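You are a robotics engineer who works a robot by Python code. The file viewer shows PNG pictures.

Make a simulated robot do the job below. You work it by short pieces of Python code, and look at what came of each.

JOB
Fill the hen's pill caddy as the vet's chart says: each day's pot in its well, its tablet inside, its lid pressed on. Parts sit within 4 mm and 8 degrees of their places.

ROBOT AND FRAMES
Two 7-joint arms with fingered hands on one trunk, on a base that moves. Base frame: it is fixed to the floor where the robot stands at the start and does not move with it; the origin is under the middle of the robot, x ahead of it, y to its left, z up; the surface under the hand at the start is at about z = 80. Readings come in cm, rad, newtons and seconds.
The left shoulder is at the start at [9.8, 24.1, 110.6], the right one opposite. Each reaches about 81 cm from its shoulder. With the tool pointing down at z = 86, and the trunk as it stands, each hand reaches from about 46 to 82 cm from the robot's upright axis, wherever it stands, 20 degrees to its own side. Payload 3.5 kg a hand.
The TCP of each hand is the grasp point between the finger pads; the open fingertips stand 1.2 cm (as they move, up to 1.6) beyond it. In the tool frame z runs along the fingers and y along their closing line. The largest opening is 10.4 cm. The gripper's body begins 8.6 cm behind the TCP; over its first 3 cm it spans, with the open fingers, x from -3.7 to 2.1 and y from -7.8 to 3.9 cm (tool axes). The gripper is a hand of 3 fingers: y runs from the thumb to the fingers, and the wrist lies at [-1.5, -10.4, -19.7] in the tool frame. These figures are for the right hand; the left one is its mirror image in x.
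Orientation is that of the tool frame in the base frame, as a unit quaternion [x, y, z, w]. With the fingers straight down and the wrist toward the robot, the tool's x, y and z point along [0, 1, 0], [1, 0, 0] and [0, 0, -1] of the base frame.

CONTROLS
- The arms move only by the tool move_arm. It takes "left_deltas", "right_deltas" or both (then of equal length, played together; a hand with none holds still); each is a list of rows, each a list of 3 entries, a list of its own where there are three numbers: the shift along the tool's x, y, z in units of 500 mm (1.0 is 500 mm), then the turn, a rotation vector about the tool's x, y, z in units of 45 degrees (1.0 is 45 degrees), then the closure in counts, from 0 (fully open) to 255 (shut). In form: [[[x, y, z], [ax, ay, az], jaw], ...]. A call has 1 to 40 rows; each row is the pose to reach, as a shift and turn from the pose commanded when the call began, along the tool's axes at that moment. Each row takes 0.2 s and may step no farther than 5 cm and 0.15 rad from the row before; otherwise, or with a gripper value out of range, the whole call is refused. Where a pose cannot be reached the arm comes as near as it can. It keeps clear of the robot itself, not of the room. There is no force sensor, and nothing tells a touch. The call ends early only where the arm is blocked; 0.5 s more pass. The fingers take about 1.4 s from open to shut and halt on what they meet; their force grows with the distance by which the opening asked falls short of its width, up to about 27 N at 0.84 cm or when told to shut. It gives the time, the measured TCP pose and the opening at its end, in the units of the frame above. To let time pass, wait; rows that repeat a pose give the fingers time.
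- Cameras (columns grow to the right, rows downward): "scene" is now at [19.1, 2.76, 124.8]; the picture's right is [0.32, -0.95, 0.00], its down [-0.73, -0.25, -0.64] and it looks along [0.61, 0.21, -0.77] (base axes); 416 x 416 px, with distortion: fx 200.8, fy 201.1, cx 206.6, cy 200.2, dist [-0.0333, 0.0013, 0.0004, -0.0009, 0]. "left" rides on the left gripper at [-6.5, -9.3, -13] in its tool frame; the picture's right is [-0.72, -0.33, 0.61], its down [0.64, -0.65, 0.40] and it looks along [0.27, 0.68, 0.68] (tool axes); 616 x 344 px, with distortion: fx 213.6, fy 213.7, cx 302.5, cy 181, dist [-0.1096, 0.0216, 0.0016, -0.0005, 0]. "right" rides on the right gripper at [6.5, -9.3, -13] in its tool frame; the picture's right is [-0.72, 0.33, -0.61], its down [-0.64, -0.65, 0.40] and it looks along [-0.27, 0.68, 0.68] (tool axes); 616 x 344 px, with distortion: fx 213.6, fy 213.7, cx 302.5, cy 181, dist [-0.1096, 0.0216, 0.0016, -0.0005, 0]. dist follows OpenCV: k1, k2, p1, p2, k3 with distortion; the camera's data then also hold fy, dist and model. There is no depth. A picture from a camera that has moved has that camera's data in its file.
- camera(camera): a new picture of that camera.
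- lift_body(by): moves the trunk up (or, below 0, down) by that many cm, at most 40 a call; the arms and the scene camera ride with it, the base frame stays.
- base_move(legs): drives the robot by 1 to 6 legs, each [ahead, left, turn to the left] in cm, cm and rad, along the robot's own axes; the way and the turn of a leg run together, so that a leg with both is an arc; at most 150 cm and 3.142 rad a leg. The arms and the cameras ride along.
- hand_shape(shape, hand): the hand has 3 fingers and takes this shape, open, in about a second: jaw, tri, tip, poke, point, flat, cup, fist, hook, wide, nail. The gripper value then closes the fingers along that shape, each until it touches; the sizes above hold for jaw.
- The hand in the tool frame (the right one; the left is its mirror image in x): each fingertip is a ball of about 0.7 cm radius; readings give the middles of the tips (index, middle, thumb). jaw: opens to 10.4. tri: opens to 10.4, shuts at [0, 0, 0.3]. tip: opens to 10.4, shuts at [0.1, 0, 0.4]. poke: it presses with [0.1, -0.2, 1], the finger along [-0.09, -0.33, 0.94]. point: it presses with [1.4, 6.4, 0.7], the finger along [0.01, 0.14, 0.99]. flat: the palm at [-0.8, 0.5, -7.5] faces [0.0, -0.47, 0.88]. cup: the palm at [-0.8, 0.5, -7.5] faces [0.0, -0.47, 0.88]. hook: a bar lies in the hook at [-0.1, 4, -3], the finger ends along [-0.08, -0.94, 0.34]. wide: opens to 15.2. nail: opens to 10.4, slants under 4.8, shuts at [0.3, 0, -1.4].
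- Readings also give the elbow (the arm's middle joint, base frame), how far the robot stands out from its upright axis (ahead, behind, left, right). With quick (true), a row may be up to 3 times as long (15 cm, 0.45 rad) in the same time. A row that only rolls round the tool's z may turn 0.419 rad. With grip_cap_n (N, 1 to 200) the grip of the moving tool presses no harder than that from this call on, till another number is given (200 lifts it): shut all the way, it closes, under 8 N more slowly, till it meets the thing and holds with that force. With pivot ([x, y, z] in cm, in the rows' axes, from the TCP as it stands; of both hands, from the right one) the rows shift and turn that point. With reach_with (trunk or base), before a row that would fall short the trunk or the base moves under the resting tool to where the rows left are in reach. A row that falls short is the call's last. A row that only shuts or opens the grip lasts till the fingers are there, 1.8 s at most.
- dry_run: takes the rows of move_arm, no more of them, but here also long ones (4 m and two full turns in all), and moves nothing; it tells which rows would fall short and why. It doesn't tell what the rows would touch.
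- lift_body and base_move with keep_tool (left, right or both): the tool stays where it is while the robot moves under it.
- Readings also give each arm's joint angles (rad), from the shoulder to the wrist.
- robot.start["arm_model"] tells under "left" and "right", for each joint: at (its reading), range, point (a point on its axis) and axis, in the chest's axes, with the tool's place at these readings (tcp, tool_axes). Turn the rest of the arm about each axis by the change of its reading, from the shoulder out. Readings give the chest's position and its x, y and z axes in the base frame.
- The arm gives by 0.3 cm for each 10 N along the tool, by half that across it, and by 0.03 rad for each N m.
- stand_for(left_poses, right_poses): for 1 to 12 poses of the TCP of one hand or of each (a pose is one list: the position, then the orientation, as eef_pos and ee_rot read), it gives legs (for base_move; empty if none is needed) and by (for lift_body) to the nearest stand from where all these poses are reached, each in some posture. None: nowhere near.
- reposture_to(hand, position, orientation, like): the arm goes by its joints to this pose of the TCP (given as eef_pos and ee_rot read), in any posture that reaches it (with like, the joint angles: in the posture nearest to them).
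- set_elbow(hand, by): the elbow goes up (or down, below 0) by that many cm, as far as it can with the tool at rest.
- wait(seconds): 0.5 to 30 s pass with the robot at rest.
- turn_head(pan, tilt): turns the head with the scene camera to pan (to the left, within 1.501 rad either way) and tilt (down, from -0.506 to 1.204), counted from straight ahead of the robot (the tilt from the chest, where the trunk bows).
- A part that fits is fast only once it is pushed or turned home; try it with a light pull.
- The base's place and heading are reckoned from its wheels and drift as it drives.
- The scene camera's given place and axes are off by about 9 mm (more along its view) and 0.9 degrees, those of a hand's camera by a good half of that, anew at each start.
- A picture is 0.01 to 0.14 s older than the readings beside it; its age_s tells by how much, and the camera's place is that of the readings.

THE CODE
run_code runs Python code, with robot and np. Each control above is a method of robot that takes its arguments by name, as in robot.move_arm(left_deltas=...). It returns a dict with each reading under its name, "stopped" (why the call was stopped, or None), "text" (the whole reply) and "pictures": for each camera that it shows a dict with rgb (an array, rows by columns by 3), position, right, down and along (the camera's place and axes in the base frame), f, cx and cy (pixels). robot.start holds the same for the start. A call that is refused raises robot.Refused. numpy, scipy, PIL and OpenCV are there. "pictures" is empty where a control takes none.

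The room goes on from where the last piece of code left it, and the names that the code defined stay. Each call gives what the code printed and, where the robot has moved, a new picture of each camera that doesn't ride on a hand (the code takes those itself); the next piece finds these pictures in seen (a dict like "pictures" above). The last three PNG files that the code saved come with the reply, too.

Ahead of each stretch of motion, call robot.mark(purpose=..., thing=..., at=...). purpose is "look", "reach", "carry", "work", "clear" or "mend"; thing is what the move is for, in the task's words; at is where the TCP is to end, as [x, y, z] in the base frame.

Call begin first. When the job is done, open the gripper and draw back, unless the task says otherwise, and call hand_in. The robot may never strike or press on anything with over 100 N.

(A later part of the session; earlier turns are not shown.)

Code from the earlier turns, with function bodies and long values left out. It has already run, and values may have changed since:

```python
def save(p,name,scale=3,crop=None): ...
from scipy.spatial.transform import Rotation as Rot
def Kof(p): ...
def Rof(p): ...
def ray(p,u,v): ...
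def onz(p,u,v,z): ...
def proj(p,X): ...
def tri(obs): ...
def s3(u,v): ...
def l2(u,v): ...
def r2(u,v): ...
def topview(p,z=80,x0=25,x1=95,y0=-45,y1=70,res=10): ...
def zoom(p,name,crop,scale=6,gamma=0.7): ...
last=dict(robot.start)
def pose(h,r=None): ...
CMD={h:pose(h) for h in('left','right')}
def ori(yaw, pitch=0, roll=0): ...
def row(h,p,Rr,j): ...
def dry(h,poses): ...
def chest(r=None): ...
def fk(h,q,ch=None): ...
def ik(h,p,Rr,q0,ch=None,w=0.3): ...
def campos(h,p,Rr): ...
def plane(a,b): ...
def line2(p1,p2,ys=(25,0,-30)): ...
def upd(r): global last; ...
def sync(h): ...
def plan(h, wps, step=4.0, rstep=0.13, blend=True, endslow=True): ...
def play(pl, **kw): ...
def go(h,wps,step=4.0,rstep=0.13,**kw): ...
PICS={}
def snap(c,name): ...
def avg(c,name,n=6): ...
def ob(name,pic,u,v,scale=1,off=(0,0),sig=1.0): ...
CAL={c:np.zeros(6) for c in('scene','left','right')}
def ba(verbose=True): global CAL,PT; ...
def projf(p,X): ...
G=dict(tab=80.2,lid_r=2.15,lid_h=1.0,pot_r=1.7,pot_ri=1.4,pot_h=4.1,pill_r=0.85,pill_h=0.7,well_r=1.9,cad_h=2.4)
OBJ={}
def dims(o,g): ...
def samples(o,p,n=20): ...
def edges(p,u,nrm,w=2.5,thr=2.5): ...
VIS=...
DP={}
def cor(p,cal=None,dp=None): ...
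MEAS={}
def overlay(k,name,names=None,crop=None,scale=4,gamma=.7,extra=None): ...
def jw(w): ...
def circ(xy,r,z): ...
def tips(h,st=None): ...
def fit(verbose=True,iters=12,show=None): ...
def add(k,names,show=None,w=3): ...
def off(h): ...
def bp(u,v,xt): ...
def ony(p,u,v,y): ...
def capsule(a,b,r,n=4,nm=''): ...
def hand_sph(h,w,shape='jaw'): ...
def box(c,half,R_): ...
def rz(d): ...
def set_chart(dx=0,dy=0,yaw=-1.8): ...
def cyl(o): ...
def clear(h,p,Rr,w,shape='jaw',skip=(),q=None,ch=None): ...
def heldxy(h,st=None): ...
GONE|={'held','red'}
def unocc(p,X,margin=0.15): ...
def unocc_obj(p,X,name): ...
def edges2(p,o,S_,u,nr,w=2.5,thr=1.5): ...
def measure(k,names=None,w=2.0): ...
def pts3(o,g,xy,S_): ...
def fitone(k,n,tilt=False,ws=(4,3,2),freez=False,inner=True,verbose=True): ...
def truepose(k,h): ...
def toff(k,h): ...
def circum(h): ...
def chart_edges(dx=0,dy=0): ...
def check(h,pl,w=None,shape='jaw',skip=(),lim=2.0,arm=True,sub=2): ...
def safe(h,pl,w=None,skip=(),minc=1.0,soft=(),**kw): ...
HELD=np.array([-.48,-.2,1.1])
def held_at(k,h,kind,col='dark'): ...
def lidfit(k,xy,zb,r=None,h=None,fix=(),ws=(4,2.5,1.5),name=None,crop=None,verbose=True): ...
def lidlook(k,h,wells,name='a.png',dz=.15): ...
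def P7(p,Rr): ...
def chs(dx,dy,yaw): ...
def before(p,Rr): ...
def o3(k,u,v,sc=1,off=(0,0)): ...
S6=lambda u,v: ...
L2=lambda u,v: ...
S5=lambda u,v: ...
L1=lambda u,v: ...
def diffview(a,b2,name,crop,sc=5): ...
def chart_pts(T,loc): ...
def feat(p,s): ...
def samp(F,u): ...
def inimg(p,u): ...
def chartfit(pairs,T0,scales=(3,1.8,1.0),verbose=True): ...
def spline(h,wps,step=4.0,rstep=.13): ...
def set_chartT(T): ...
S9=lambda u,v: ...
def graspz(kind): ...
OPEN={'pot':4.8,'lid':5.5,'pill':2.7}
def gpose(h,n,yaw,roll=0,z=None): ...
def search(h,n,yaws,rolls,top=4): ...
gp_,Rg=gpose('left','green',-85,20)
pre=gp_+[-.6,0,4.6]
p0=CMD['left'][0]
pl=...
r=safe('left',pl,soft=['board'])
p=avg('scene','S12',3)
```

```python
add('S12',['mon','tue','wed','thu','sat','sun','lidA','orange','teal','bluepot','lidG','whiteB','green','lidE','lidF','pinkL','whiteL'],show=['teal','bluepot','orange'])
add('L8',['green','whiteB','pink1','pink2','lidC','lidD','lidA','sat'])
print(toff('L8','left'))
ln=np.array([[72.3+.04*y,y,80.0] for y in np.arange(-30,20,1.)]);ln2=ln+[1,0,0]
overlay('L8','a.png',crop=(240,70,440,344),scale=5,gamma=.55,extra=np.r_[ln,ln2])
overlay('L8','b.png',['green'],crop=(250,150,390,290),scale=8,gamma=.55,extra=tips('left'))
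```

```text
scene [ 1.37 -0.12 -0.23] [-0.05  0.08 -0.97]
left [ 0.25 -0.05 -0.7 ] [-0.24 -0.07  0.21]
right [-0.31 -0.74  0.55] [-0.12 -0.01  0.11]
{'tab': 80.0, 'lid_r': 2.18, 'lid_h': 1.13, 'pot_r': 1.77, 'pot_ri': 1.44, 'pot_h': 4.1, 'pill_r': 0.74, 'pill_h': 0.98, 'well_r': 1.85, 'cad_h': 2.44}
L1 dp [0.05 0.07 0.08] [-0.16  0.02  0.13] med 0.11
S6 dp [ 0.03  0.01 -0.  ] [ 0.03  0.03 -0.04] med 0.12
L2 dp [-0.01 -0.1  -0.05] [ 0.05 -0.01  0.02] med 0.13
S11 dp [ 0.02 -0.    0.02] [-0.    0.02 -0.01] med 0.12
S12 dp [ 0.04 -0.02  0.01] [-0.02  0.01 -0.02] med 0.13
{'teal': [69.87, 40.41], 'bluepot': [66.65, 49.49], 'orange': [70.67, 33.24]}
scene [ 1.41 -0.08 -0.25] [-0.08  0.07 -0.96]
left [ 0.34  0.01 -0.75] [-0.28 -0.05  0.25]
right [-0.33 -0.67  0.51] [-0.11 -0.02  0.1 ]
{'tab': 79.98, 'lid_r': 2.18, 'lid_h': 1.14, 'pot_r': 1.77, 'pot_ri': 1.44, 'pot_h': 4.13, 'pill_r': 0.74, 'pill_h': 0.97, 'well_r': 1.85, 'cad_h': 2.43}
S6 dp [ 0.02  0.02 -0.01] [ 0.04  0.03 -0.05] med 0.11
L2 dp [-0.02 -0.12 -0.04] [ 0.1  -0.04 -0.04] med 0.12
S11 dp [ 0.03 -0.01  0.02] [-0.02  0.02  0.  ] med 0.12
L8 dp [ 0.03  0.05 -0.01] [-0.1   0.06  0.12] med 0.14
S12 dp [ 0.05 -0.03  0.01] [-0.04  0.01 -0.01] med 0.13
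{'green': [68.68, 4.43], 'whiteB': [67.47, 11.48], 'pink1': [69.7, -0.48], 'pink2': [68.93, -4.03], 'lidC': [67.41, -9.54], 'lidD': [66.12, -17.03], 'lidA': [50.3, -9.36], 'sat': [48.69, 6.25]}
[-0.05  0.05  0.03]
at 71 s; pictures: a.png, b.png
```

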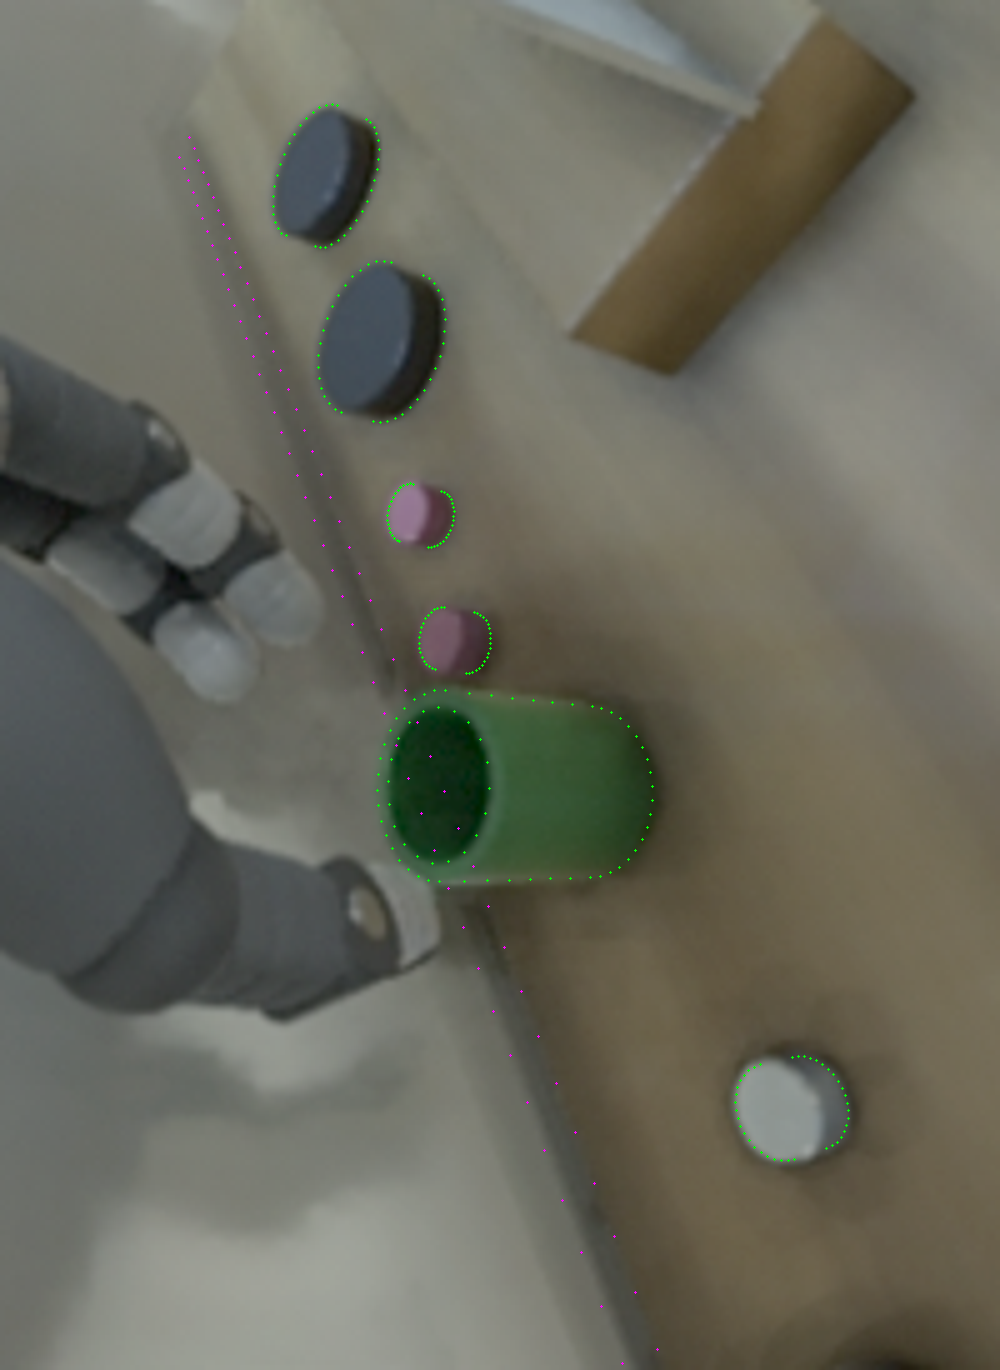

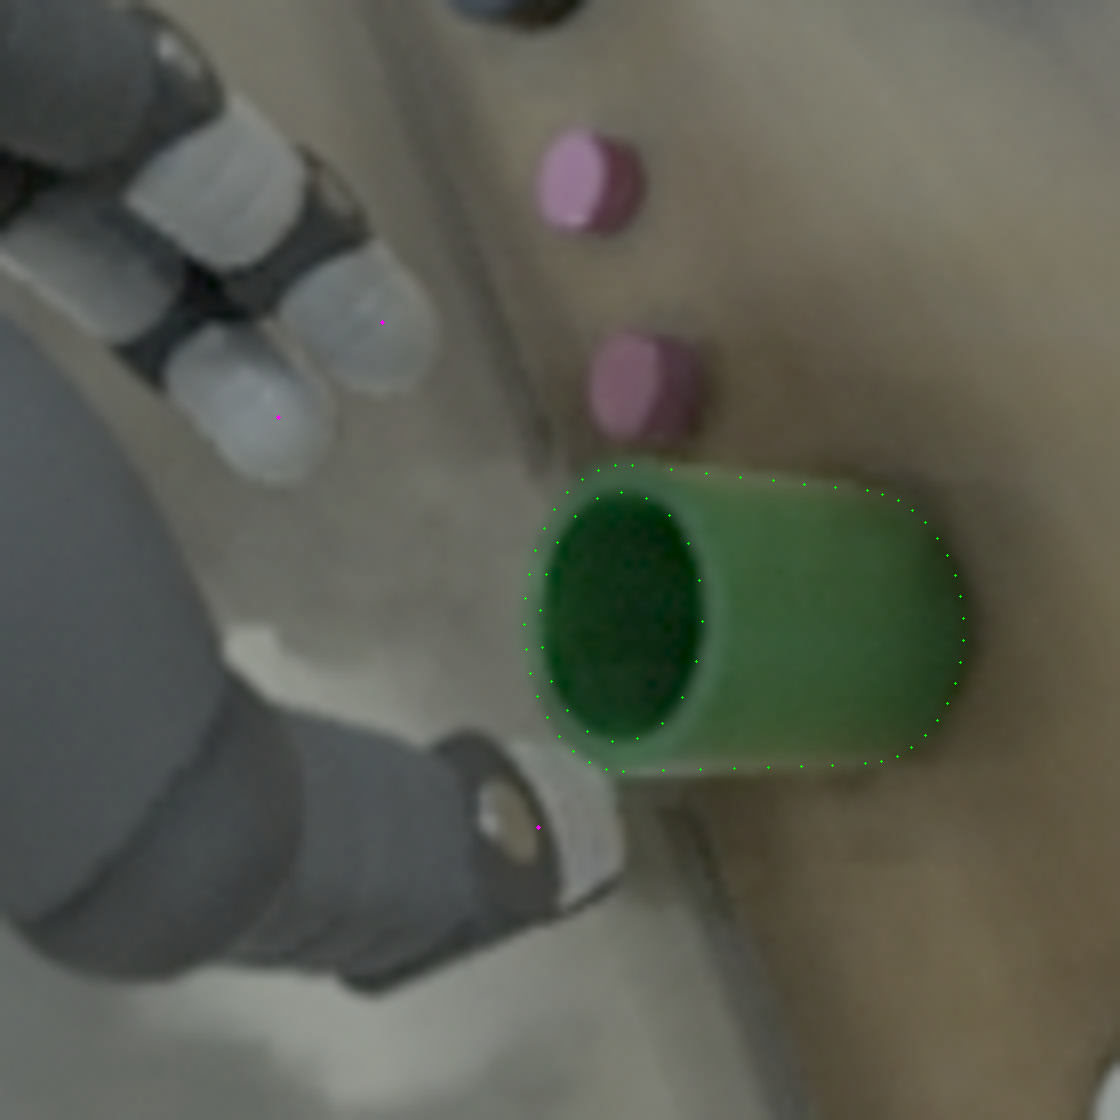

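```python
WELLS=['mon','tue','wed','thu','fri','sat','sun'];FILLED={'fri':'potF'}
def grasp(h,n,k,yaw,roll,cap,z=None,dxy=(0,0),skip=()):
    p,Rr=gpose(h,n,yaw,roll,z);p=p-toff(k,h)+np.r_[dxy,0]
    hgt=CMD[h][0][2]-p[2];wps=[(p+[0,0,min(2.6,hgt*.6)],Rr,None,2),(p,Rr,None,1.2)]
    r=safe(h,plan(h,wps),skip=['table',*skip],minc=.3)
    r=go(h,[(None,None,255)],grip_cap_n=cap);print(r[h+'_fingertips'])
    return r
def held_from(k,h,n):
    # pose of the gripped thing in the tool frame, measured while it still stands
    global HELD
    o=OBJ[n];P_,Q_=truepose(k,h)
    for kk in [kk for kk in MEAS if kk[1]==n]: MEAS[kk[0],n+'_was']=MEAS.pop(kk)
    OBJ[n+'_was']=dict(o,xy=o['xy'].copy());GONE.update([n,n+'_was'])
    OBJ['held']=dict(o,xy=o['xy'].copy(),signed=True,col=o.get('col','dark'),on=False)
    if o['kind']!='pill': fitone(k,'held')
    HELD=Q_.inv().apply(np.r_[OBJ['held']['xy'],G['tab']]-P_);print('moved by',OBJ['held']['xy']-o['xy'],'HELD',HELD)
def shot(h,k,names,n=2,quiet=True):
    a=[]
    for i in range(n): p=snap(h,k);a.append(p['rgb'].astype(float))
    p['rgb']=np.clip(np.mean(a,0)+.5,0,255).astype('uint8');p['name']=k;VIS[k]=list(names)
    if names:
        measure(k,w=3);fit(False,6);measure(k,w=1.5);fit(False,6)
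        if k in DP: print(k,'dp',DP[k][:3],np.degrees(DP[k][3:]),{n:len(MEAS[k,n][0]) for n in names})
    return p
def around(k,name,names,X,extra=None,sc=8,gamma=.6,half=60):
    c=projf(cor(PICS[k]),np.array(X,float))[0].astype(int);overlay(k,name,names,crop=(c[0]-half,c[1]-half,c[0]+half,c[1]+half),scale=sc,gamma=gamma,extra=extra)
grasp('left','green','L8',-85,20,8)
shot('left','L9',['whiteB','pink2','lidC','lidD']);held_from('L9','left','green')
around('L9','a.png',['held'],CMD['left'][0],tips('left'))
```

```text
left 5 rows; ikerr 0.0 q [ 1.61  0.84 -1.62  1.73  1.46 -0.69 -0.6 ] {'green': (0.5, 'thumb', 2), 'pink1': (1.3, 'finger', 4)}
left t 72.0 at [68.32  4.26 82.93] err [-0.09 -0.03  0.06] rot 0.1 w 4.63 stop None
left t 73.5 at [68.32  4.25 82.94] err [-0.09 -0.04  0.07] rot 0.1 w 2.89 stop None
[[-0.61, 2.26, 0.38], [1.09, 2.17, 0.37], [-0.02, -2.27, 0.25]]
L9 dp [ 0.02  0.07 -0.03] [-0.19  0.11  0.05] {'whiteB': 40, 'pink2': 40, 'lidC': 40, 'lidD': 40}
held xy [68.69  4.01] lean [-0. -0.] dz 0.0 n 56 med 0.25
moved by [ 0.04 -0.39] HELD [-0.73  0.41  2.85]
at 73 s; pictures: scene, a.png
```

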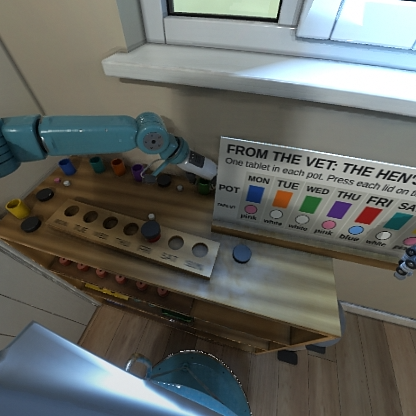

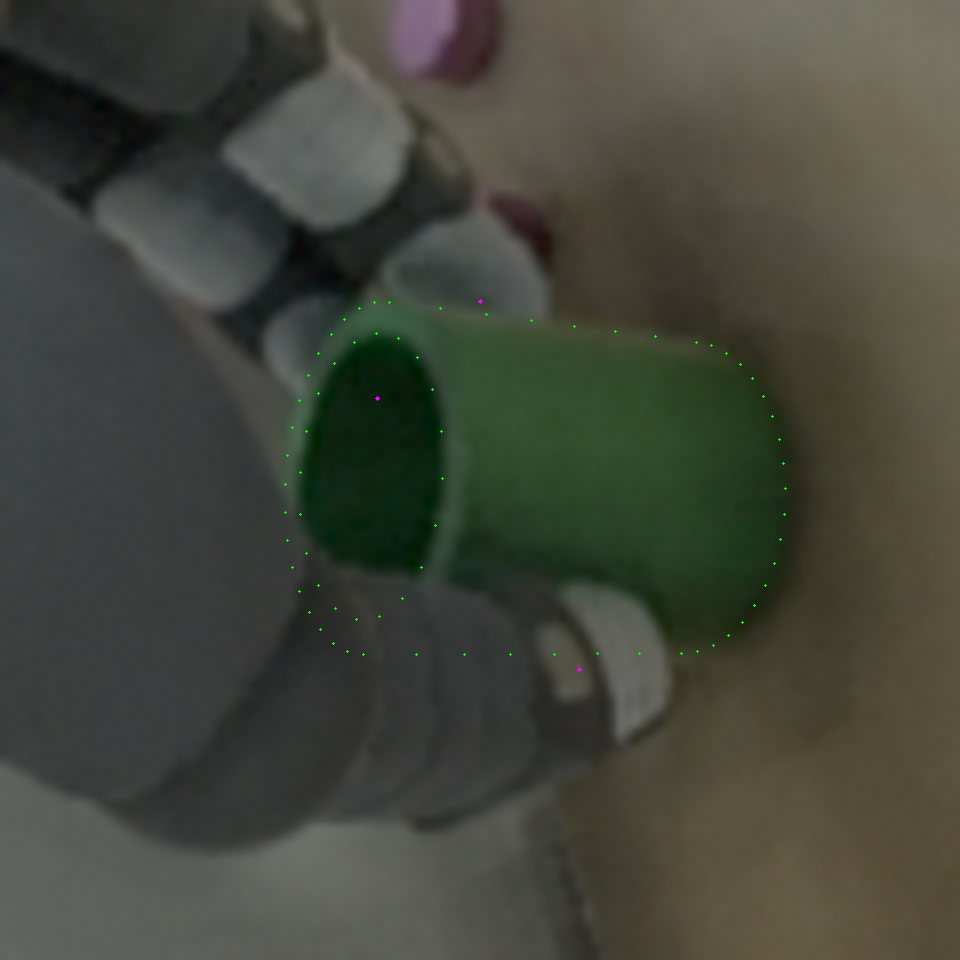

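```python
fitone('L9','held',True);fitone('L9','held',True,freez=True)
P_,Q_=truepose('L9','left');print(P_,tips('left'))
OBJ['held']['dz']=0;OBJ['held'].pop('lean')
def placepose(h,well,yaw,roll,zb):
    Rr=ori(yaw,0,roll);return np.r_[OBJ[well]['xy'],zb]-Rr.apply(HELD),Rr
for yaw in(-70,-55,-40,-25,-10):
    p,Rr=placepose('left','wed',yaw,20,81.2);q,e=ik('left',p,Rr,np.array(last['left_joint angles']));print(yaw,round(e,2),q,fk('left',q)[2][3],{k:v for k,v in clear('left',p,Rr,4.8,q=q).items() if v[0]<3})
```

```text
held xy [68.69  4.01] lean [-0.06  0.01] dz 0.0 n 56 med 0.13
held xy [68.6   4.11] lean [-0.08  0.02] dz 0.1 n 57 med 0.12
[68.36  4.39 82.9 ] [[68.08  1.96 82.37]
 [69.66  2.19 82.96]
 [68.18  6.52 82.7 ]]
-70 0.01 [ 1.56  1.83 -1.71  2.44  1.38 -0.58 -0.61] [ 19.87  48.64 111.34] {'table': (2.8, 'finger'), 'caddy': (0.3, 'finger')}
-55 0.7 [ 1.64  1.81 -1.8   2.51  0.96 -0.65 -0.04] [ 20.25  48.66 110.63] {'table': (2.8, 'finger'), 'caddy': (0.3, 'finger')}
-40 2.71 [ 1.63  1.72 -1.8   2.51  0.72 -0.8   0.4 ] [ 22.94  48.63 110.25] {'table': (2.8, 'finger'), 'caddy': (0.3, 'finger')}
-25 4.02 [ 1.53  1.57 -1.69  2.51  0.6  -1.07  0.78] [ 27.42  48.02 109.53] {'table': (2.8, 'finger'), 'caddy': (0.3, 'finger')}
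-10 4.14 [ 1.45  1.38 -1.58  2.51  0.58 -1.44  1.09] [ 32.63  46.3  107.68] {'table': (2.8, 'finger'), 'knob': (2.9, 'forearm'), 'caddy': (0.3, 'finger')}
at 73 s; pictures: none, as the robot has not moved
```

```python
robot.mark(purpose='carry',thing='green pot to the Wednesday well',at=[50,24.2,84.2])
p0=CMD['left'][0]
pl=spline('left',[(p0+[-.8,0,2.6],None,None,2),([61,11,88.5],ori(-75,0,20))])
r=safe('left',pl,3)
r=upd(robot.lift_body(by=12,keep_tool='left'));print(r['text']);print(off('left'));sync('right')
for well in('wed','thu','tue','sat'):
  for yaw in(-60,-45,-30):
    p,Rr=placepose('left',well,yaw,20,81.2);q,e=ik('left',p,Rr,np.array(last['left_joint angles']));print(well,yaw,round(e,2),q,fk('left',q)[2][3])
```

```text
left 6 rows; ikerr 0.0 q [ 1.72  1.18 -1.6   2.17  1.28 -0.81 -0.22] {'table': (1.8, 'finger', 0)}
left t 75.2 at [60.88 10.8  88.47] err [-0.12 -0.2  -0.03] rot 0.2 w 3.03 stop None
time_s: 77.5
left_eef_pos: [60.94, 10.86, 88.5]
left_ee_rot: [0.976, 0.129, 0.17, -0.026]
left_gripper_width: 3.03
left_shape: jaw
left_fingertips: [[-0.69, 2.28, 0.37], [1.16, 2.05, 0.36], [-0.11, -2.21, 0.3]]
left_joint angles: [1.433, 1.019, -1.763, 1.892, 1.084, -0.536, -0.223]
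left_elbow: [37.81, 40.76, 117.49]
right_eef_pos: [43.66, -37.43, 105.09]
right_ee_rot: [0.461, 0.887, 0.002, 0.0]
right_gripper_width: 5.49
right_shape: jaw
right_fingertips: [[0.72, 3.49, 0.39], [-1.12, 3.52, 0.45], [0.02, -3.6, 0.23]]
right_joint angles: [1.03, 1.518, -0.812, 2.304, 1.59, -1.023, 0.052]
right_elbow: [12.41, -59.48, 121.71]
trunk travel left (down, up): [-32.4, 43.0]
robot x, y, heading: [8.68, -4.48, -0.115]
stands out: [53.4, 24.0, 55.1, 60.7]
chest position: [12.62, -4.84, 122.63]
chest axes: [[0.9868, -0.1181, -0.1112], [0.1188, 0.9929, 0.0], [0.1105, -0.0132, 0.9938]]
head pan, tilt: [0.33, 0.874]
[-0.06 -0.14  0.  ]
wed -60 0.02 [ 1.17  1.5  -1.82  2.19  0.4  -0.38  0.33] [ 24.95  48.01 119.38]
wed -45 0.02 [ 1.11  1.45 -1.78  2.26  0.13 -0.65  0.78] [ 25.93  47.63 118.47]
wed -30 0.02 [ 1.07  1.37 -1.74  2.31  0.08 -0.95  1.03] [ 27.69  46.8  116.96]
thu -60 0.02 [ 1.05  1.35 -1.69  2.27  0.27 -0.6   0.49] [ 28.12  46.57 116.63]
thu -45 0.02 [ 1.01  1.28 -1.67  2.33  0.11 -0.89  0.82] [ 29.4   45.68 115.11]
thu -30 0.01 [ 0.99  1.18 -1.66  2.35  0.08 -1.18  1.04] [ 31.29  44.13 113.19]
tue -60 0.01 [ 1.29  1.6  -1.93  2.06  0.91 -0.21 -0.21] [ 22.23  48.68 120.84]
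tue -45 0.03 [ 1.29  1.58 -1.95  2.16  0.22 -0.43  0.65] [ 22.74  48.58 120.54]
tue -30 0.02 [ 1.2   1.53 -1.87  2.23  0.1  -0.71  0.98] [ 24.22  48.22 119.73]
sat -60 0.01 [ 0.97  0.96 -1.59  2.3   0.2  -1.02  0.6 ] [ 34.98  39.88 109.49]
sat -45 0.01 [ 0.95  0.85 -1.6   2.31  0.11 -1.29  0.85] [ 36.14  37.55 107.66]
sat -30 0.01 [ 0.95  0.73 -1.6   2.28  0.1  -1.55  1.06] [ 37.51  34.61 106.1 ]
at 77 s; pictures: scene
```

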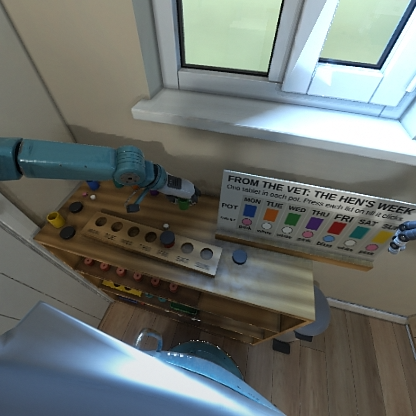

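```python
def free_wells(near,n=4):
    return sorted([w for w in WELLS if w not in FILLED],key=lambda w:abs(WELLS.index(w)-WELLS.index(near)))[:n]
def held_at(k,h,kind=None,col=None):
    P_,Q_=truepose(k,h);x=P_+Q_.apply(HELD);o=OBJ['held'];o['xy']=x[:2].copy();o['dz']=x[2]-G['tab'];o['on']=True;o.pop('lean',None);return x
def pot_look(h,k,well,extra=()):
    p=snap(h,k);p['name']=k;held_at(k,h)
    shot(h,k,free_wells(well,5)+list(extra));x=held_at(k,h)
    xy,lean=fitone(k,'held',True);bot=xy-lean/2
    print('by tool',x,'bottom',bot,'well',OBJ[well]['xy'],'corr',OBJ[well]['xy']-bot)
    around(k,'a.png',['held',well],x+[0,0,1.5]);return bot,lean,x
tg,Rr=placepose('left','wed',-45,20,83.3)
pl=spline('left',[(tg+[1.5,-1,2],Rr),(tg+[0.1,0.1,0],Rr,None,2)])
r=safe('left',pl,3);print(r['left_joint angles'],r['left_elbow'],r['chest position'])
bot,lean,x=pot_look('left','L10','wed')
```

```text
left 7 rows; ikerr 0.0 q [ 1.11  1.5  -1.71  2.31  0.23 -0.67  0.69] {}
left t 79.1 at [49.42 24.06 86.34] err [-0.32 -0.27  0.12] rot 0.2 w 3.03 stop None
[1.049, 1.499, -1.656, 2.323, 0.225, -0.675, 0.7] [24.7, 47.87, 119.36] [12.58, -4.83, 122.63]
L10 dp [-0.05  0.02  0.05] [-0.   -0.03  0.03] {'wed': 21, 'tue': 40, 'thu': 40, 'mon': 17, 'sat': 40}
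held xy [49.85 24.05] lean [-0.07 -0.18] dz 3.5 n 64 med 0.15
by tool [50.01 23.99 83.44] bottom [49.88 24.14] well [50.11 24.14] corr [ 0.23 -0.  ]
at 79 s; pictures: scene, a.png
```

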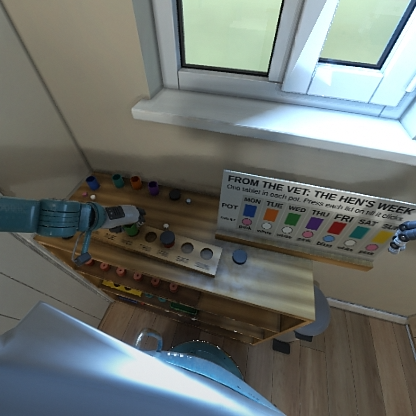

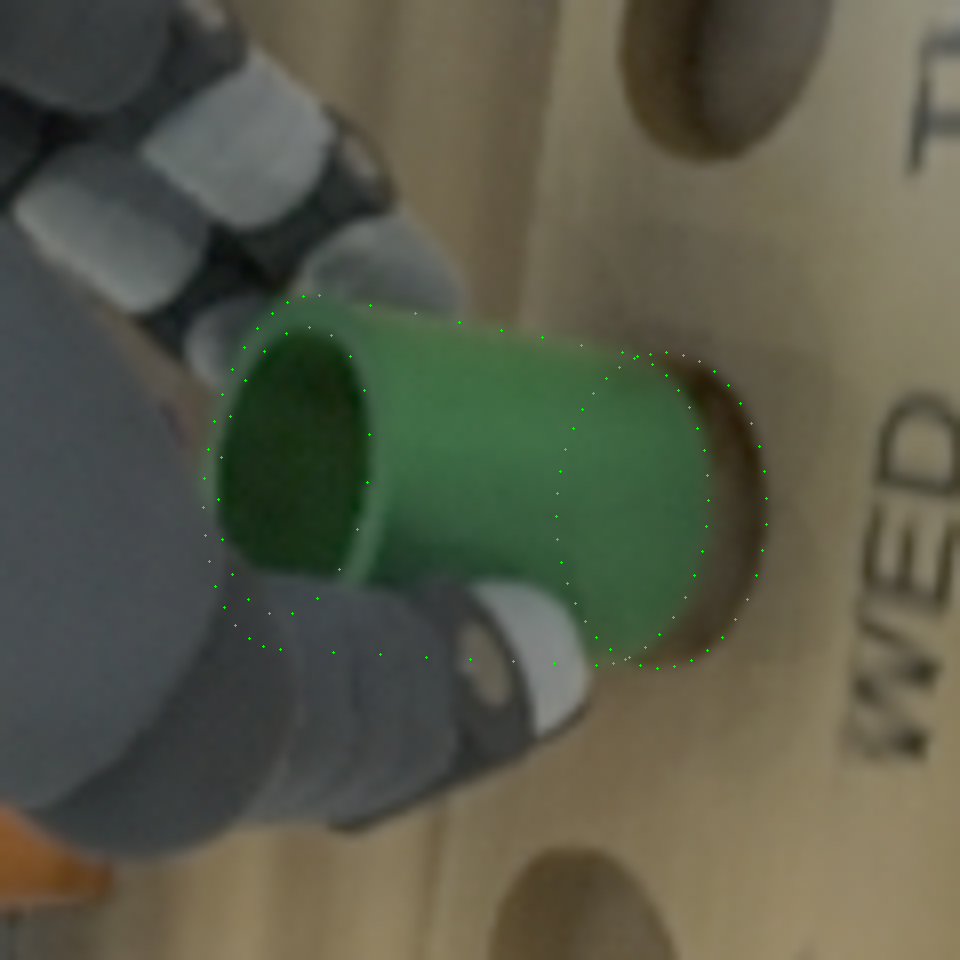

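```python
def insert(h,bot,lean,x,corr,depth_to=81.12,hlen=None):
    p0,R_=CMD[h];hl=hlen or G['pot_h']
    dR=Rot.from_rotvec(np.array([lean[1],-lean[0],0])/hl*.85)
    piv=np.r_[bot,x[2]];tcp=x-R_.apply(HELD);sh=dR.apply(tcp-piv)-(tcp-piv)
    p1=p0+sh+np.r_[corr,0];dz=x[2]-depth_to
    return go(h,[(p1-[0,0,.35],dR*R_,None,.5),(p1-[0,0,dz],None,None,.6)])
r=insert('left',bot,lean,x,[.18,0.0]);print(r['left_fingertips'])
def seated_look(h,k,well):
    p=snap(h,k);p['name']=k;held_at(k,h)
    shot(h,k,[w for w in free_wells(well,5) if w!=well]);x=held_at(k,h);OBJ['held']['nobottom']=True
    xy,lean=fitone(k,'held',False);OBJ['held'].pop('nobottom');print('by tool',x,'well',OBJ[well]['xy']);around(k,'a.png',[well],x+[0,0,2.5])
seated_look('left','L11','wed')
```

```text
left t 80.4 at [49.96 24.35 84.04] err [-0.   -0.08  0.13] rot 0.1 w 3.02 stop None
[[-0.69, 2.28, 0.37], [1.12, 2.12, 0.33], [-0.11, -2.21, 0.3]]
L11 dp [0.02 0.03 0.07] [0.01 0.1  0.03] {'tue': 40, 'thu': 40, 'mon': 12, 'sat': 40}
held xy [50.36 24.15] lean [-0. -0.] dz 1.09 n 36 med 0.28
by tool [50.44 24.16 81.03] well [50.1  24.13]
at 80 s; pictures: scene, a.png
```

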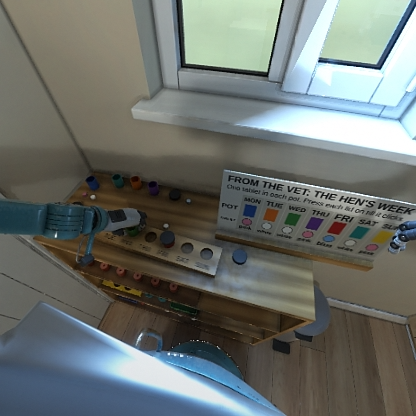

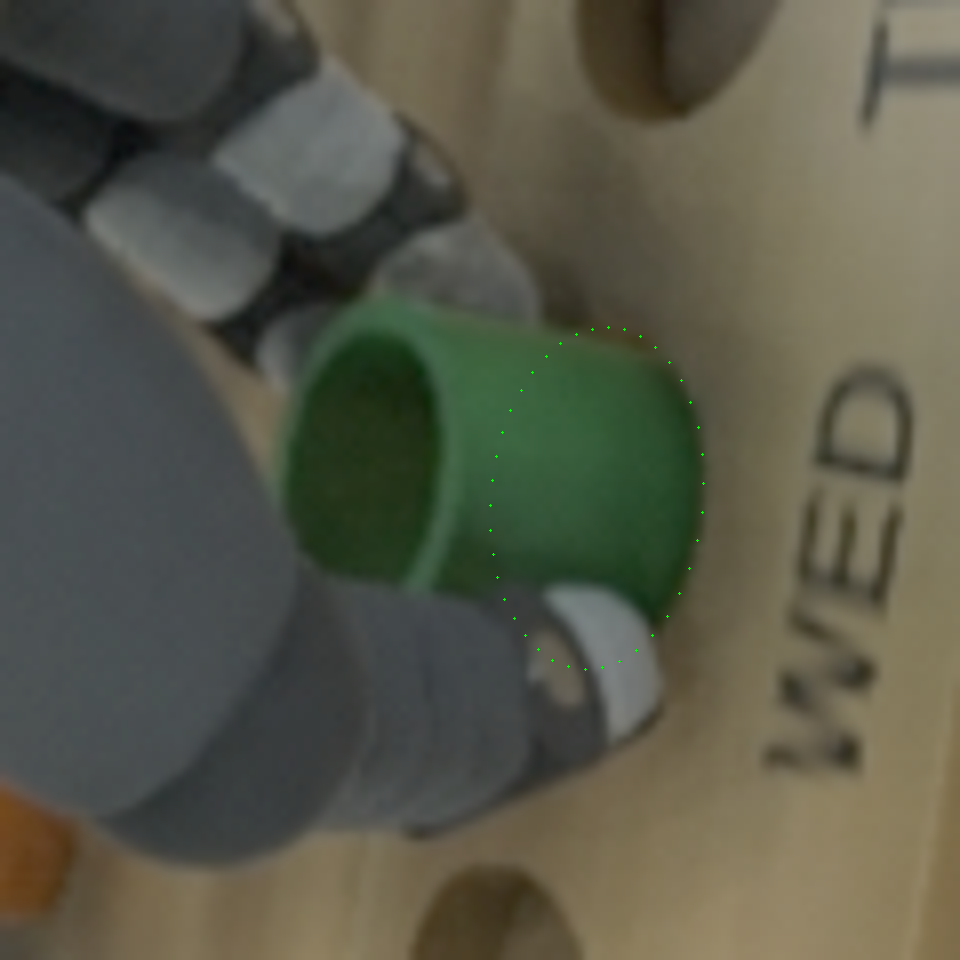

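```python
def placed_pot(well,col):
    n='pot_'+well;OBJ[n]=dict(kind='pot',xy=OBJ[well]['xy'].copy(),dz=1.22,col=col,nobottom=True);FILLED[well]=n;OBJ['held']['on']=False;return n
def approach(h,n,yaw,roll,thing,rise=4.6,via=(),back=(-.6,0),hgt=4.6,skip=(),opening=None,minc=1.0):
    g,Rg=gpose(h,n,yaw,roll);pre=g+[back[0],back[1],hgt];p0=CMD[h][0]
    robot.mark(purpose='reach',thing=thing,at=list(g))
    j=jw(opening or OPEN[OBJ[n]['kind']])
    wps=[(p0+[0,0,rise],None,None,3)]+list(via)+[(pre+[-1,0,1.2] if back[0] else pre+[0,0,1.5],Rg,j),(pre,Rg,j,2.5)]
    pl=spline(h,wps);r=safe(h,pl,skip=skip,minc=minc);print(r[h+'_joint angles'],r[h+'_elbow']);return r
placed_pot('wed','green')
robot.mark(purpose='clear',thing='green pot',at=list(CMD['left'][0]+[0,0,4]))
r=go('left',[(None,None,jw(4.7))])
approach('left','purple',-87,20,'purple pot (Thursday)')
shot('left','L12',['purple','lidG','whiteB','pink1','pink2','lidC','whiteM'])
print(OBJ['purple']['xy'],toff('L12','left'));around('L12','a.png',VIS['L12'],CMD['left'][0]-[0,0,3],tips('left'),sc=5,half=100)
```

```text
left t 81.9 at [49.94 24.4  84.09] err [-0.02 -0.03  0.18] rot 0.2 w 4.55 stop None
left 10 rows; ikerr 0.01 q [ 1.2   1.03 -1.37  1.23  2.07 -0.85 -1.65] {'pot_wed': (0.3, 'finger', 0), 'caddy': (0.7, 'finger', 0)}
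left t 84.4 at [68.18 25.33 87.63] err [-0.21 -0.04  0.13] rot 0.3 w 4.73 stop None
[1.25, 1.033, -1.457, 1.232, 2.126, -0.819, -1.672] [36.52, 41.03, 115.79]
L12 dp [0.07 0.03 0.09] [ 0.01  0.05 -0.07] {'purple': 63, 'lidG': 38, 'whiteB': 32, 'pink1': 40, 'pink2': 40, 'lidC': 38, 'whiteM': 31}
[69.25 25.37] [-0.18 -0.05  0.  ]
at 84 s; pictures: scene, a.png
```

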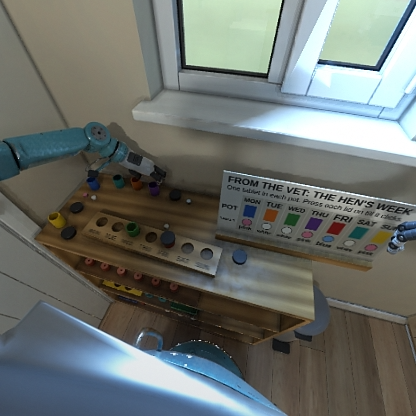

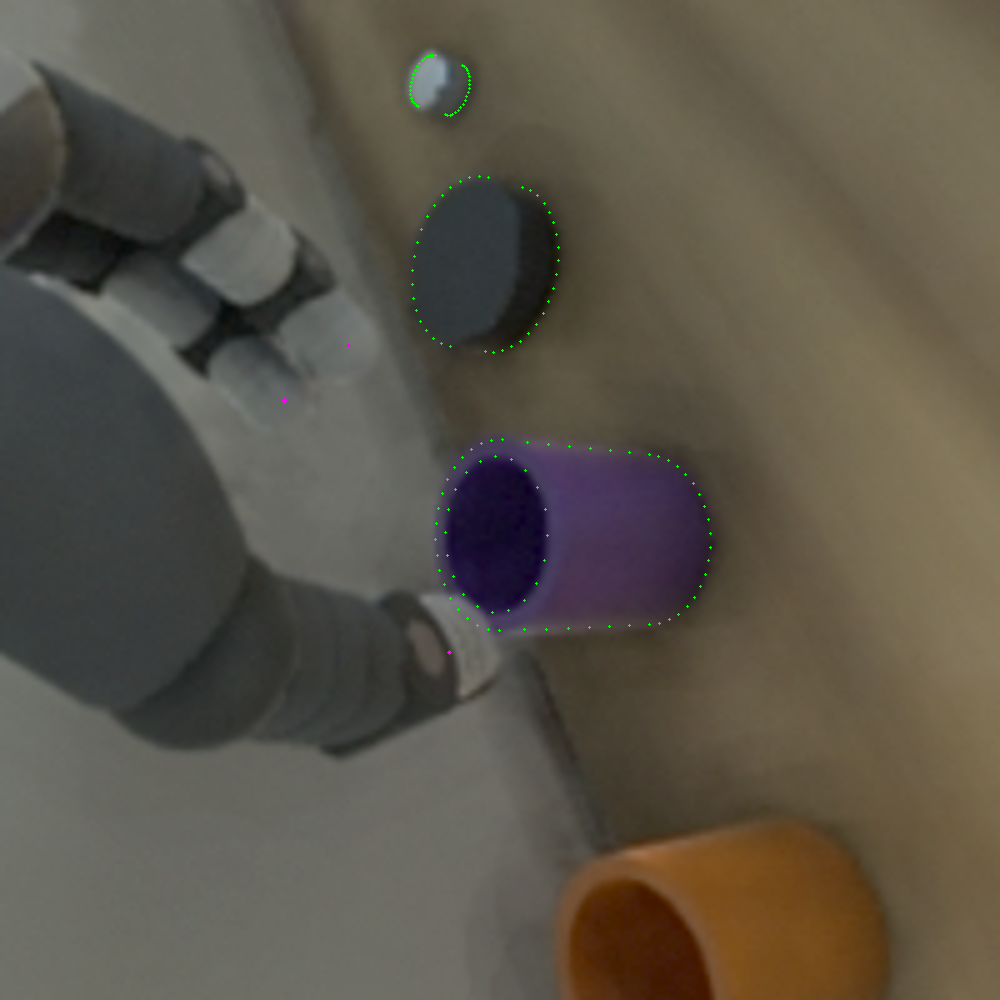

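```python
grasp('left','purple','L12',-87,20,8,dxy=(0,.15))
shot('left','L13',['lidG','whiteB','pink1','pink2','lidC','whiteM']);held_from('L13','left','purple')
around('L13','b.png',['held'],CMD['left'][0],tips('left'))
def carry_pot(h,well,yaw,roll,thing,via=(),lift=(-.8,0,2.6),zc=89.5):
    tg,Rr=placepose(h,well,yaw,roll,83.3);p0=CMD[h][0]
    robot.mark(purpose='carry',thing=thing,at=list(tg-[0,0,2.1]))
    pl=spline(h,[(p0+lift,None,None,2)]+list(via)+[(np.r_[tg[:2]+[2.5,0],zc],Rr),(tg+[0.1,0.1,1.6],Rr,None,2.5),(tg+[0.1,0.1,0],Rr,None,1.5)])
    # clearance of the carried pot
    m={}
    for x in pl[2:]:
        c=x[0]+x[1].apply(HELD);P=np.array([c+[0,0,z] for z in(0,1,2,3,4)])
        for n,o in OBJ.items():
            if o['kind']!='well' and n not in GONE:
                r_,z0,z1=dims(o,G);d=max(np.linalg.norm(c[:2]-o['xy'])-r_-1.75,c[2]-z1);m[n]=min(m.get(n,9),round(d,1))
    print('load clearance',{k:v for k,v in m.items() if v<2.5});assert min(m.values())>.7
    r=safe(h,pl,3,minc=.6);print(r[h+'_joint angles'],r[h+'_elbow']);return r
carry_pot('left','thu',-25,20,'purple pot to the Thursday well',via=[([62,21,88.5],ori(-65,0,20))])
bot,lean,x=pot_look('left','L14','thu',['pot_wed'])
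```

```text
left 5 rows; ikerr 0.0 q [ 1.15  0.93 -1.42  1.04  2.19 -0.81 -1.84] {'purple': (0.5, 'finger', 2)}
left t 86.0 at [68.91 25.42 82.96] err [-0.2  -0.09  0.06] rot 0.3 w 4.73 stop None
left t 87.3 at [68.92 25.42 82.98] err [-0.19 -0.09  0.08] rot 0.3 w 3.17 stop None
[[-0.54, 2.14, 0.34], [1.14, 2.1, 0.42], [0.05, -2.47, 0.34]]
L13 dp [-0.04 -0.03  0.02] [-0.04 -0.02  0.06] {'lidG': 29, 'whiteB': 27, 'pink1': 38, 'pink2': 29, 'lidC': 40, 'whiteM': 31}
held xy [69.27 25.36] lean [0. 0.] dz 0.0 n 61 med 0.13
moved by [ 0.01 -0.02] HELD [-0.74  0.05  3.  ]
load clearance {'lidFri': np.float64(2.1), 'pot_wed': np.float64(2.4)}
left 14 rows; ikerr 0.01 q [ 0.89  1.16 -1.48  2.39  0.15 -1.3   1.02] {'lidFri': (1.8, 'finger', 13), 'table': (1.9, 'finger', 0)}
left t 90.6 at [49.53 17.88 86.36] err [ 0.   -0.11 -0.01] rot 0.2 w 2.99 stop None
[1.009, 1.155, -1.606, 2.386, 0.159, -1.306, 1.068] [31.86, 43.44, 113.51]
L14 dp [ 0.05 -0.05  0.06] [0.01 0.12 0.1 ] {'thu': 19, 'tue': 40, 'sat': 40, 'mon': 10, 'sun': 40, 'pot_wed': 37}
held xy [49.71 18.16] lean [ 0.18 -0.06] dz 3.24 n 64 med 0.23
by tool [49.72 18.1  83.19] bottom [49.62 18.2 ] well [49.6  18.16] corr [-0.02 -0.04]
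at 91 s; pictures: scene, b.png, a.png
```

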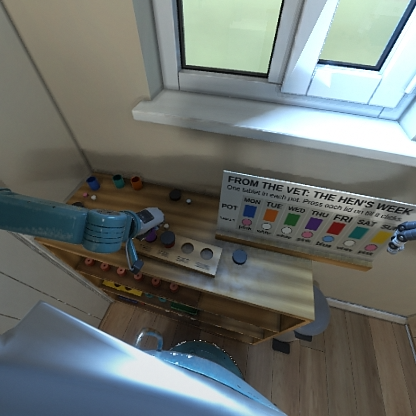

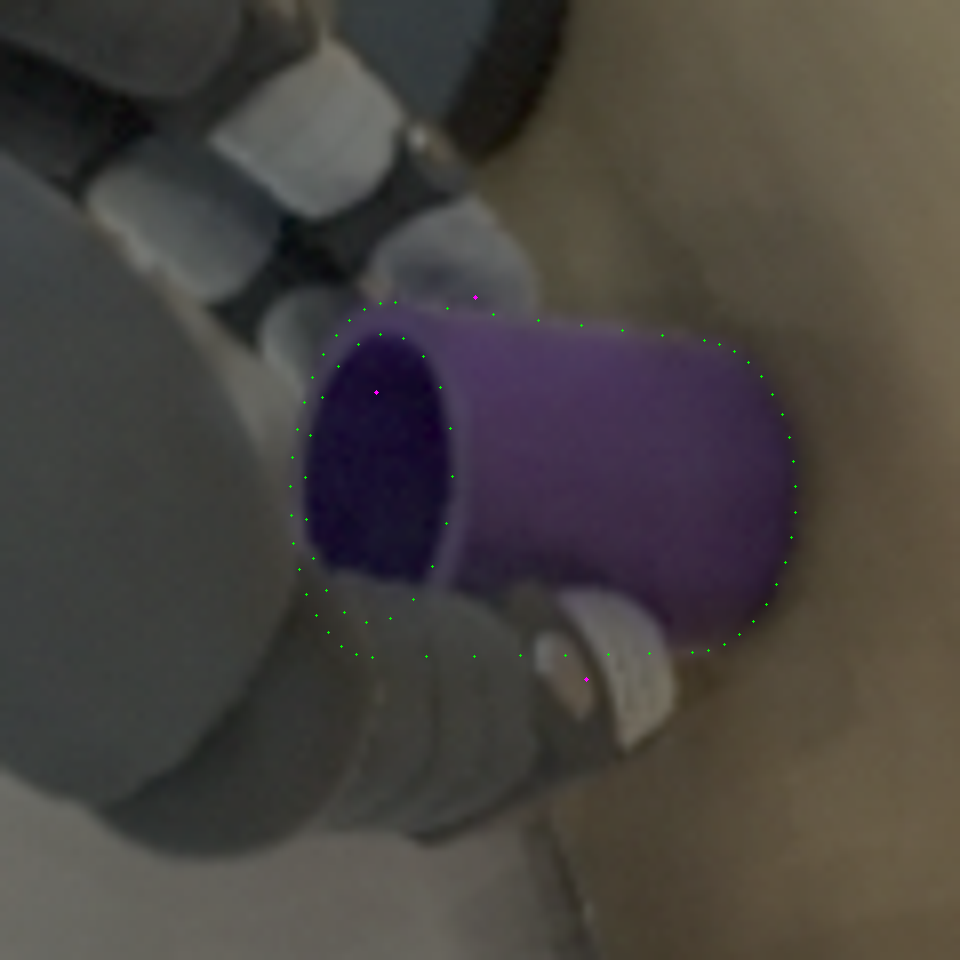

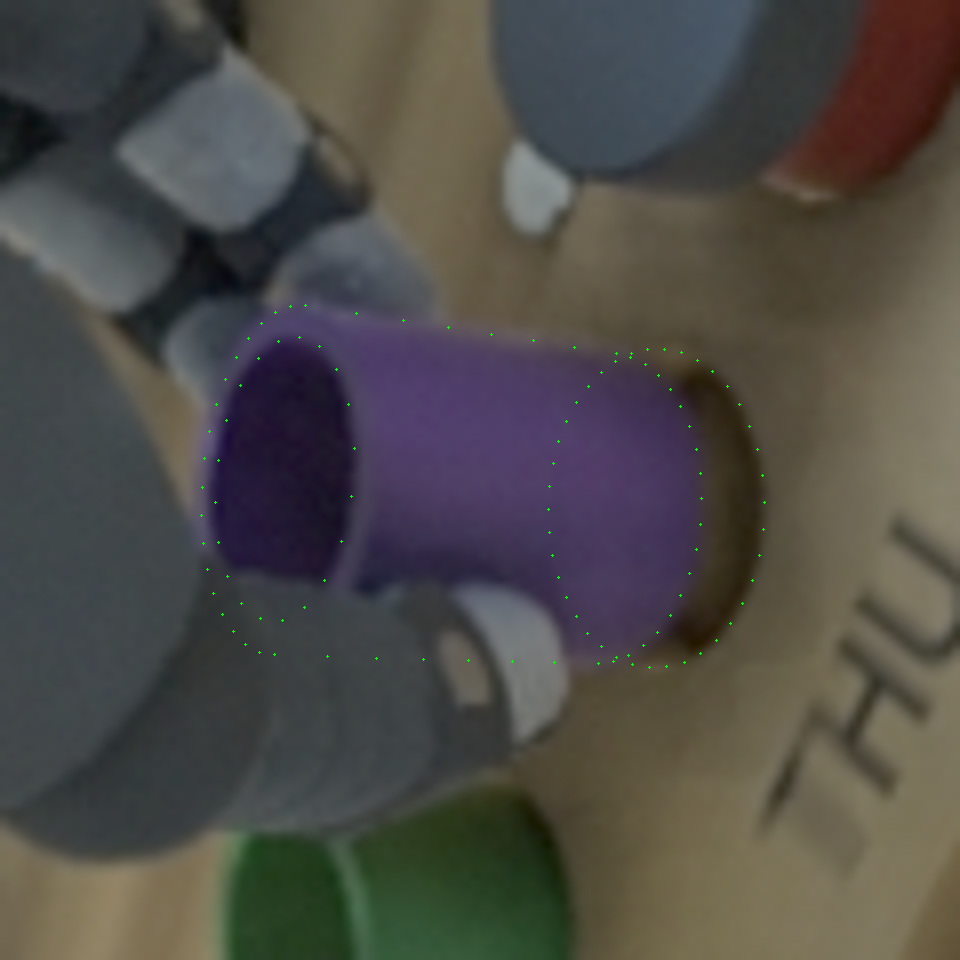

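```python
print(CAL['left'][:3],np.degrees(CAL['left'][3:]),G)
r=insert('left',bot,lean,x,[-.04,-.02]);print(r['left_fingertips'])
seated_look('left','L15','thu')
```

```text
[ 0.37  0.04 -0.72] [-0.36  0.06  0.24] {'tab': np.float64(79.95702199660423), 'lid_r': np.float64(2.1704725194562133), 'lid_h': np.float64(1.164788652251073), 'pot_r': np.float64(1.767198605058355), 'pot_ri': np.float64(1.4401604528747545), 'pot_h': np.float64(4.156680736956912), 'pill_r': np.float64(0.7415533258070848), 'pill_h': np.float64(0.9848233058208633), 'well_r': np.float64(1.8506210021097356), 'cad_h': np.float64(2.4461926221864356)}
left t 91.8 at [49.38 17.76 84.48] err [ 0.01 -0.25  0.18] rot 0.1 w 3.08 stop None
[[-0.58, 2.1, 0.42], [1.11, 1.95, 0.32], [-0.07, -2.34, 0.3]]
L15 dp [ 0.01 -0.01  0.01] [-0.04  0.05  0.  ] {'tue': 36, 'sat': 40, 'mon': 2, 'sun': 28}
held xy [49.48 18.07] lean [-0. -0.] dz 1.43 n 28 med 0.28
by tool [49.67 18.   81.39] well [49.6  18.16]
at 92 s; pictures: scene, a.png
```

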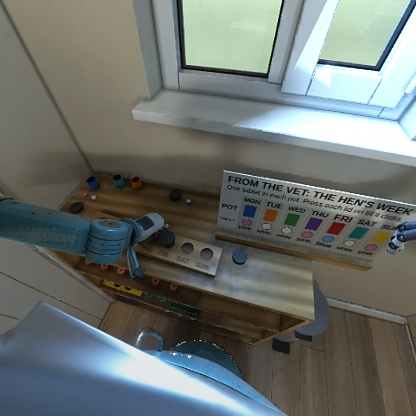

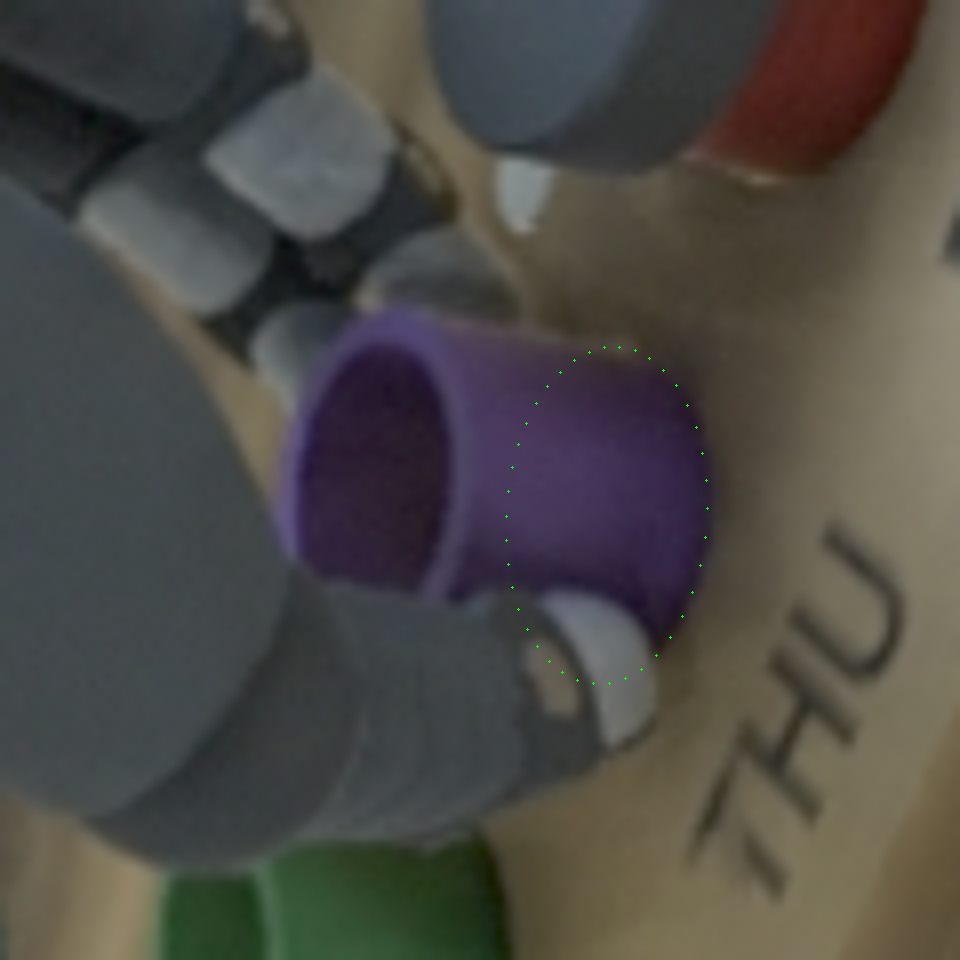

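```python
placed_pot('thu','purple')
robot.mark(purpose='clear',thing='purple pot',at=list(CMD['left'][0]+[0,0,4]))
r=go('left',[(None,None,jw(4.7))])
search('left','orange',range(-100,-50,5),(20,25),3)
approach('left','orange',-87,22,'orange pot (Tuesday)',via=[([58,25,90],ori(-55,0,20))])
shot('left','L16',['orange','lidG','whiteB','pink1','whiteM','pot_wed','pot_thu'])
print(OBJ['orange']['xy'],toff('L16','left'));around('L16','a.png',VIS['L16'],CMD['left'][0]-[0,0,3],tips('left'),sc=5,half=100)
```

```text
left t 93.1 at [49.39 17.76 84.47] err [ 0.02 -0.25  0.17] rot 0.1 w 4.48 stop None
   orange roll 20 [(1.4, -85, 'teal', 'thumb'), (1.3, -90, 'teal', 'thumb'), (1.2, -80, 'wall', 'finger')]
   orange roll 25 [(1.4, -85, 'teal', 'thumb'), (1.3, -90, 'teal', 'thumb'), (1.2, -80, 'wall', 'finger')]
left 12 rows; ikerr 0.01 q [ 1.17  1.02 -1.3   0.95  2.21 -1.   -1.96] {'pot_thu': (0.5, 'finger', 0), 'caddy': (1.1, 'thumb', 0), 'lidFri': (1.3, 'finger', 0), 'potF': (1.9, 'finger', 0)}
left t 95.9 at [69.33 32.94 87.49] err [-0.16 -0.09 -0.  ] rot 0.4 w 4.7 stop None
[1.26, 1.04, -1.464, 0.962, 2.323, -0.967, -1.984] [36.47, 41.19, 115.66]
L16 dp [ 0.02  0.04 -0.05] [ 0.02  0.01 -0.2 ] {'orange': 66, 'lidG': 36, 'whiteB': 37, 'pink1': 40, 'whiteM': 40, 'pot_wed': 0, 'pot_thu': 0}
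[70.29 32.89] [-0.18 -0.02 -0.  ]
at 96 s; pictures: scene, a.png
```

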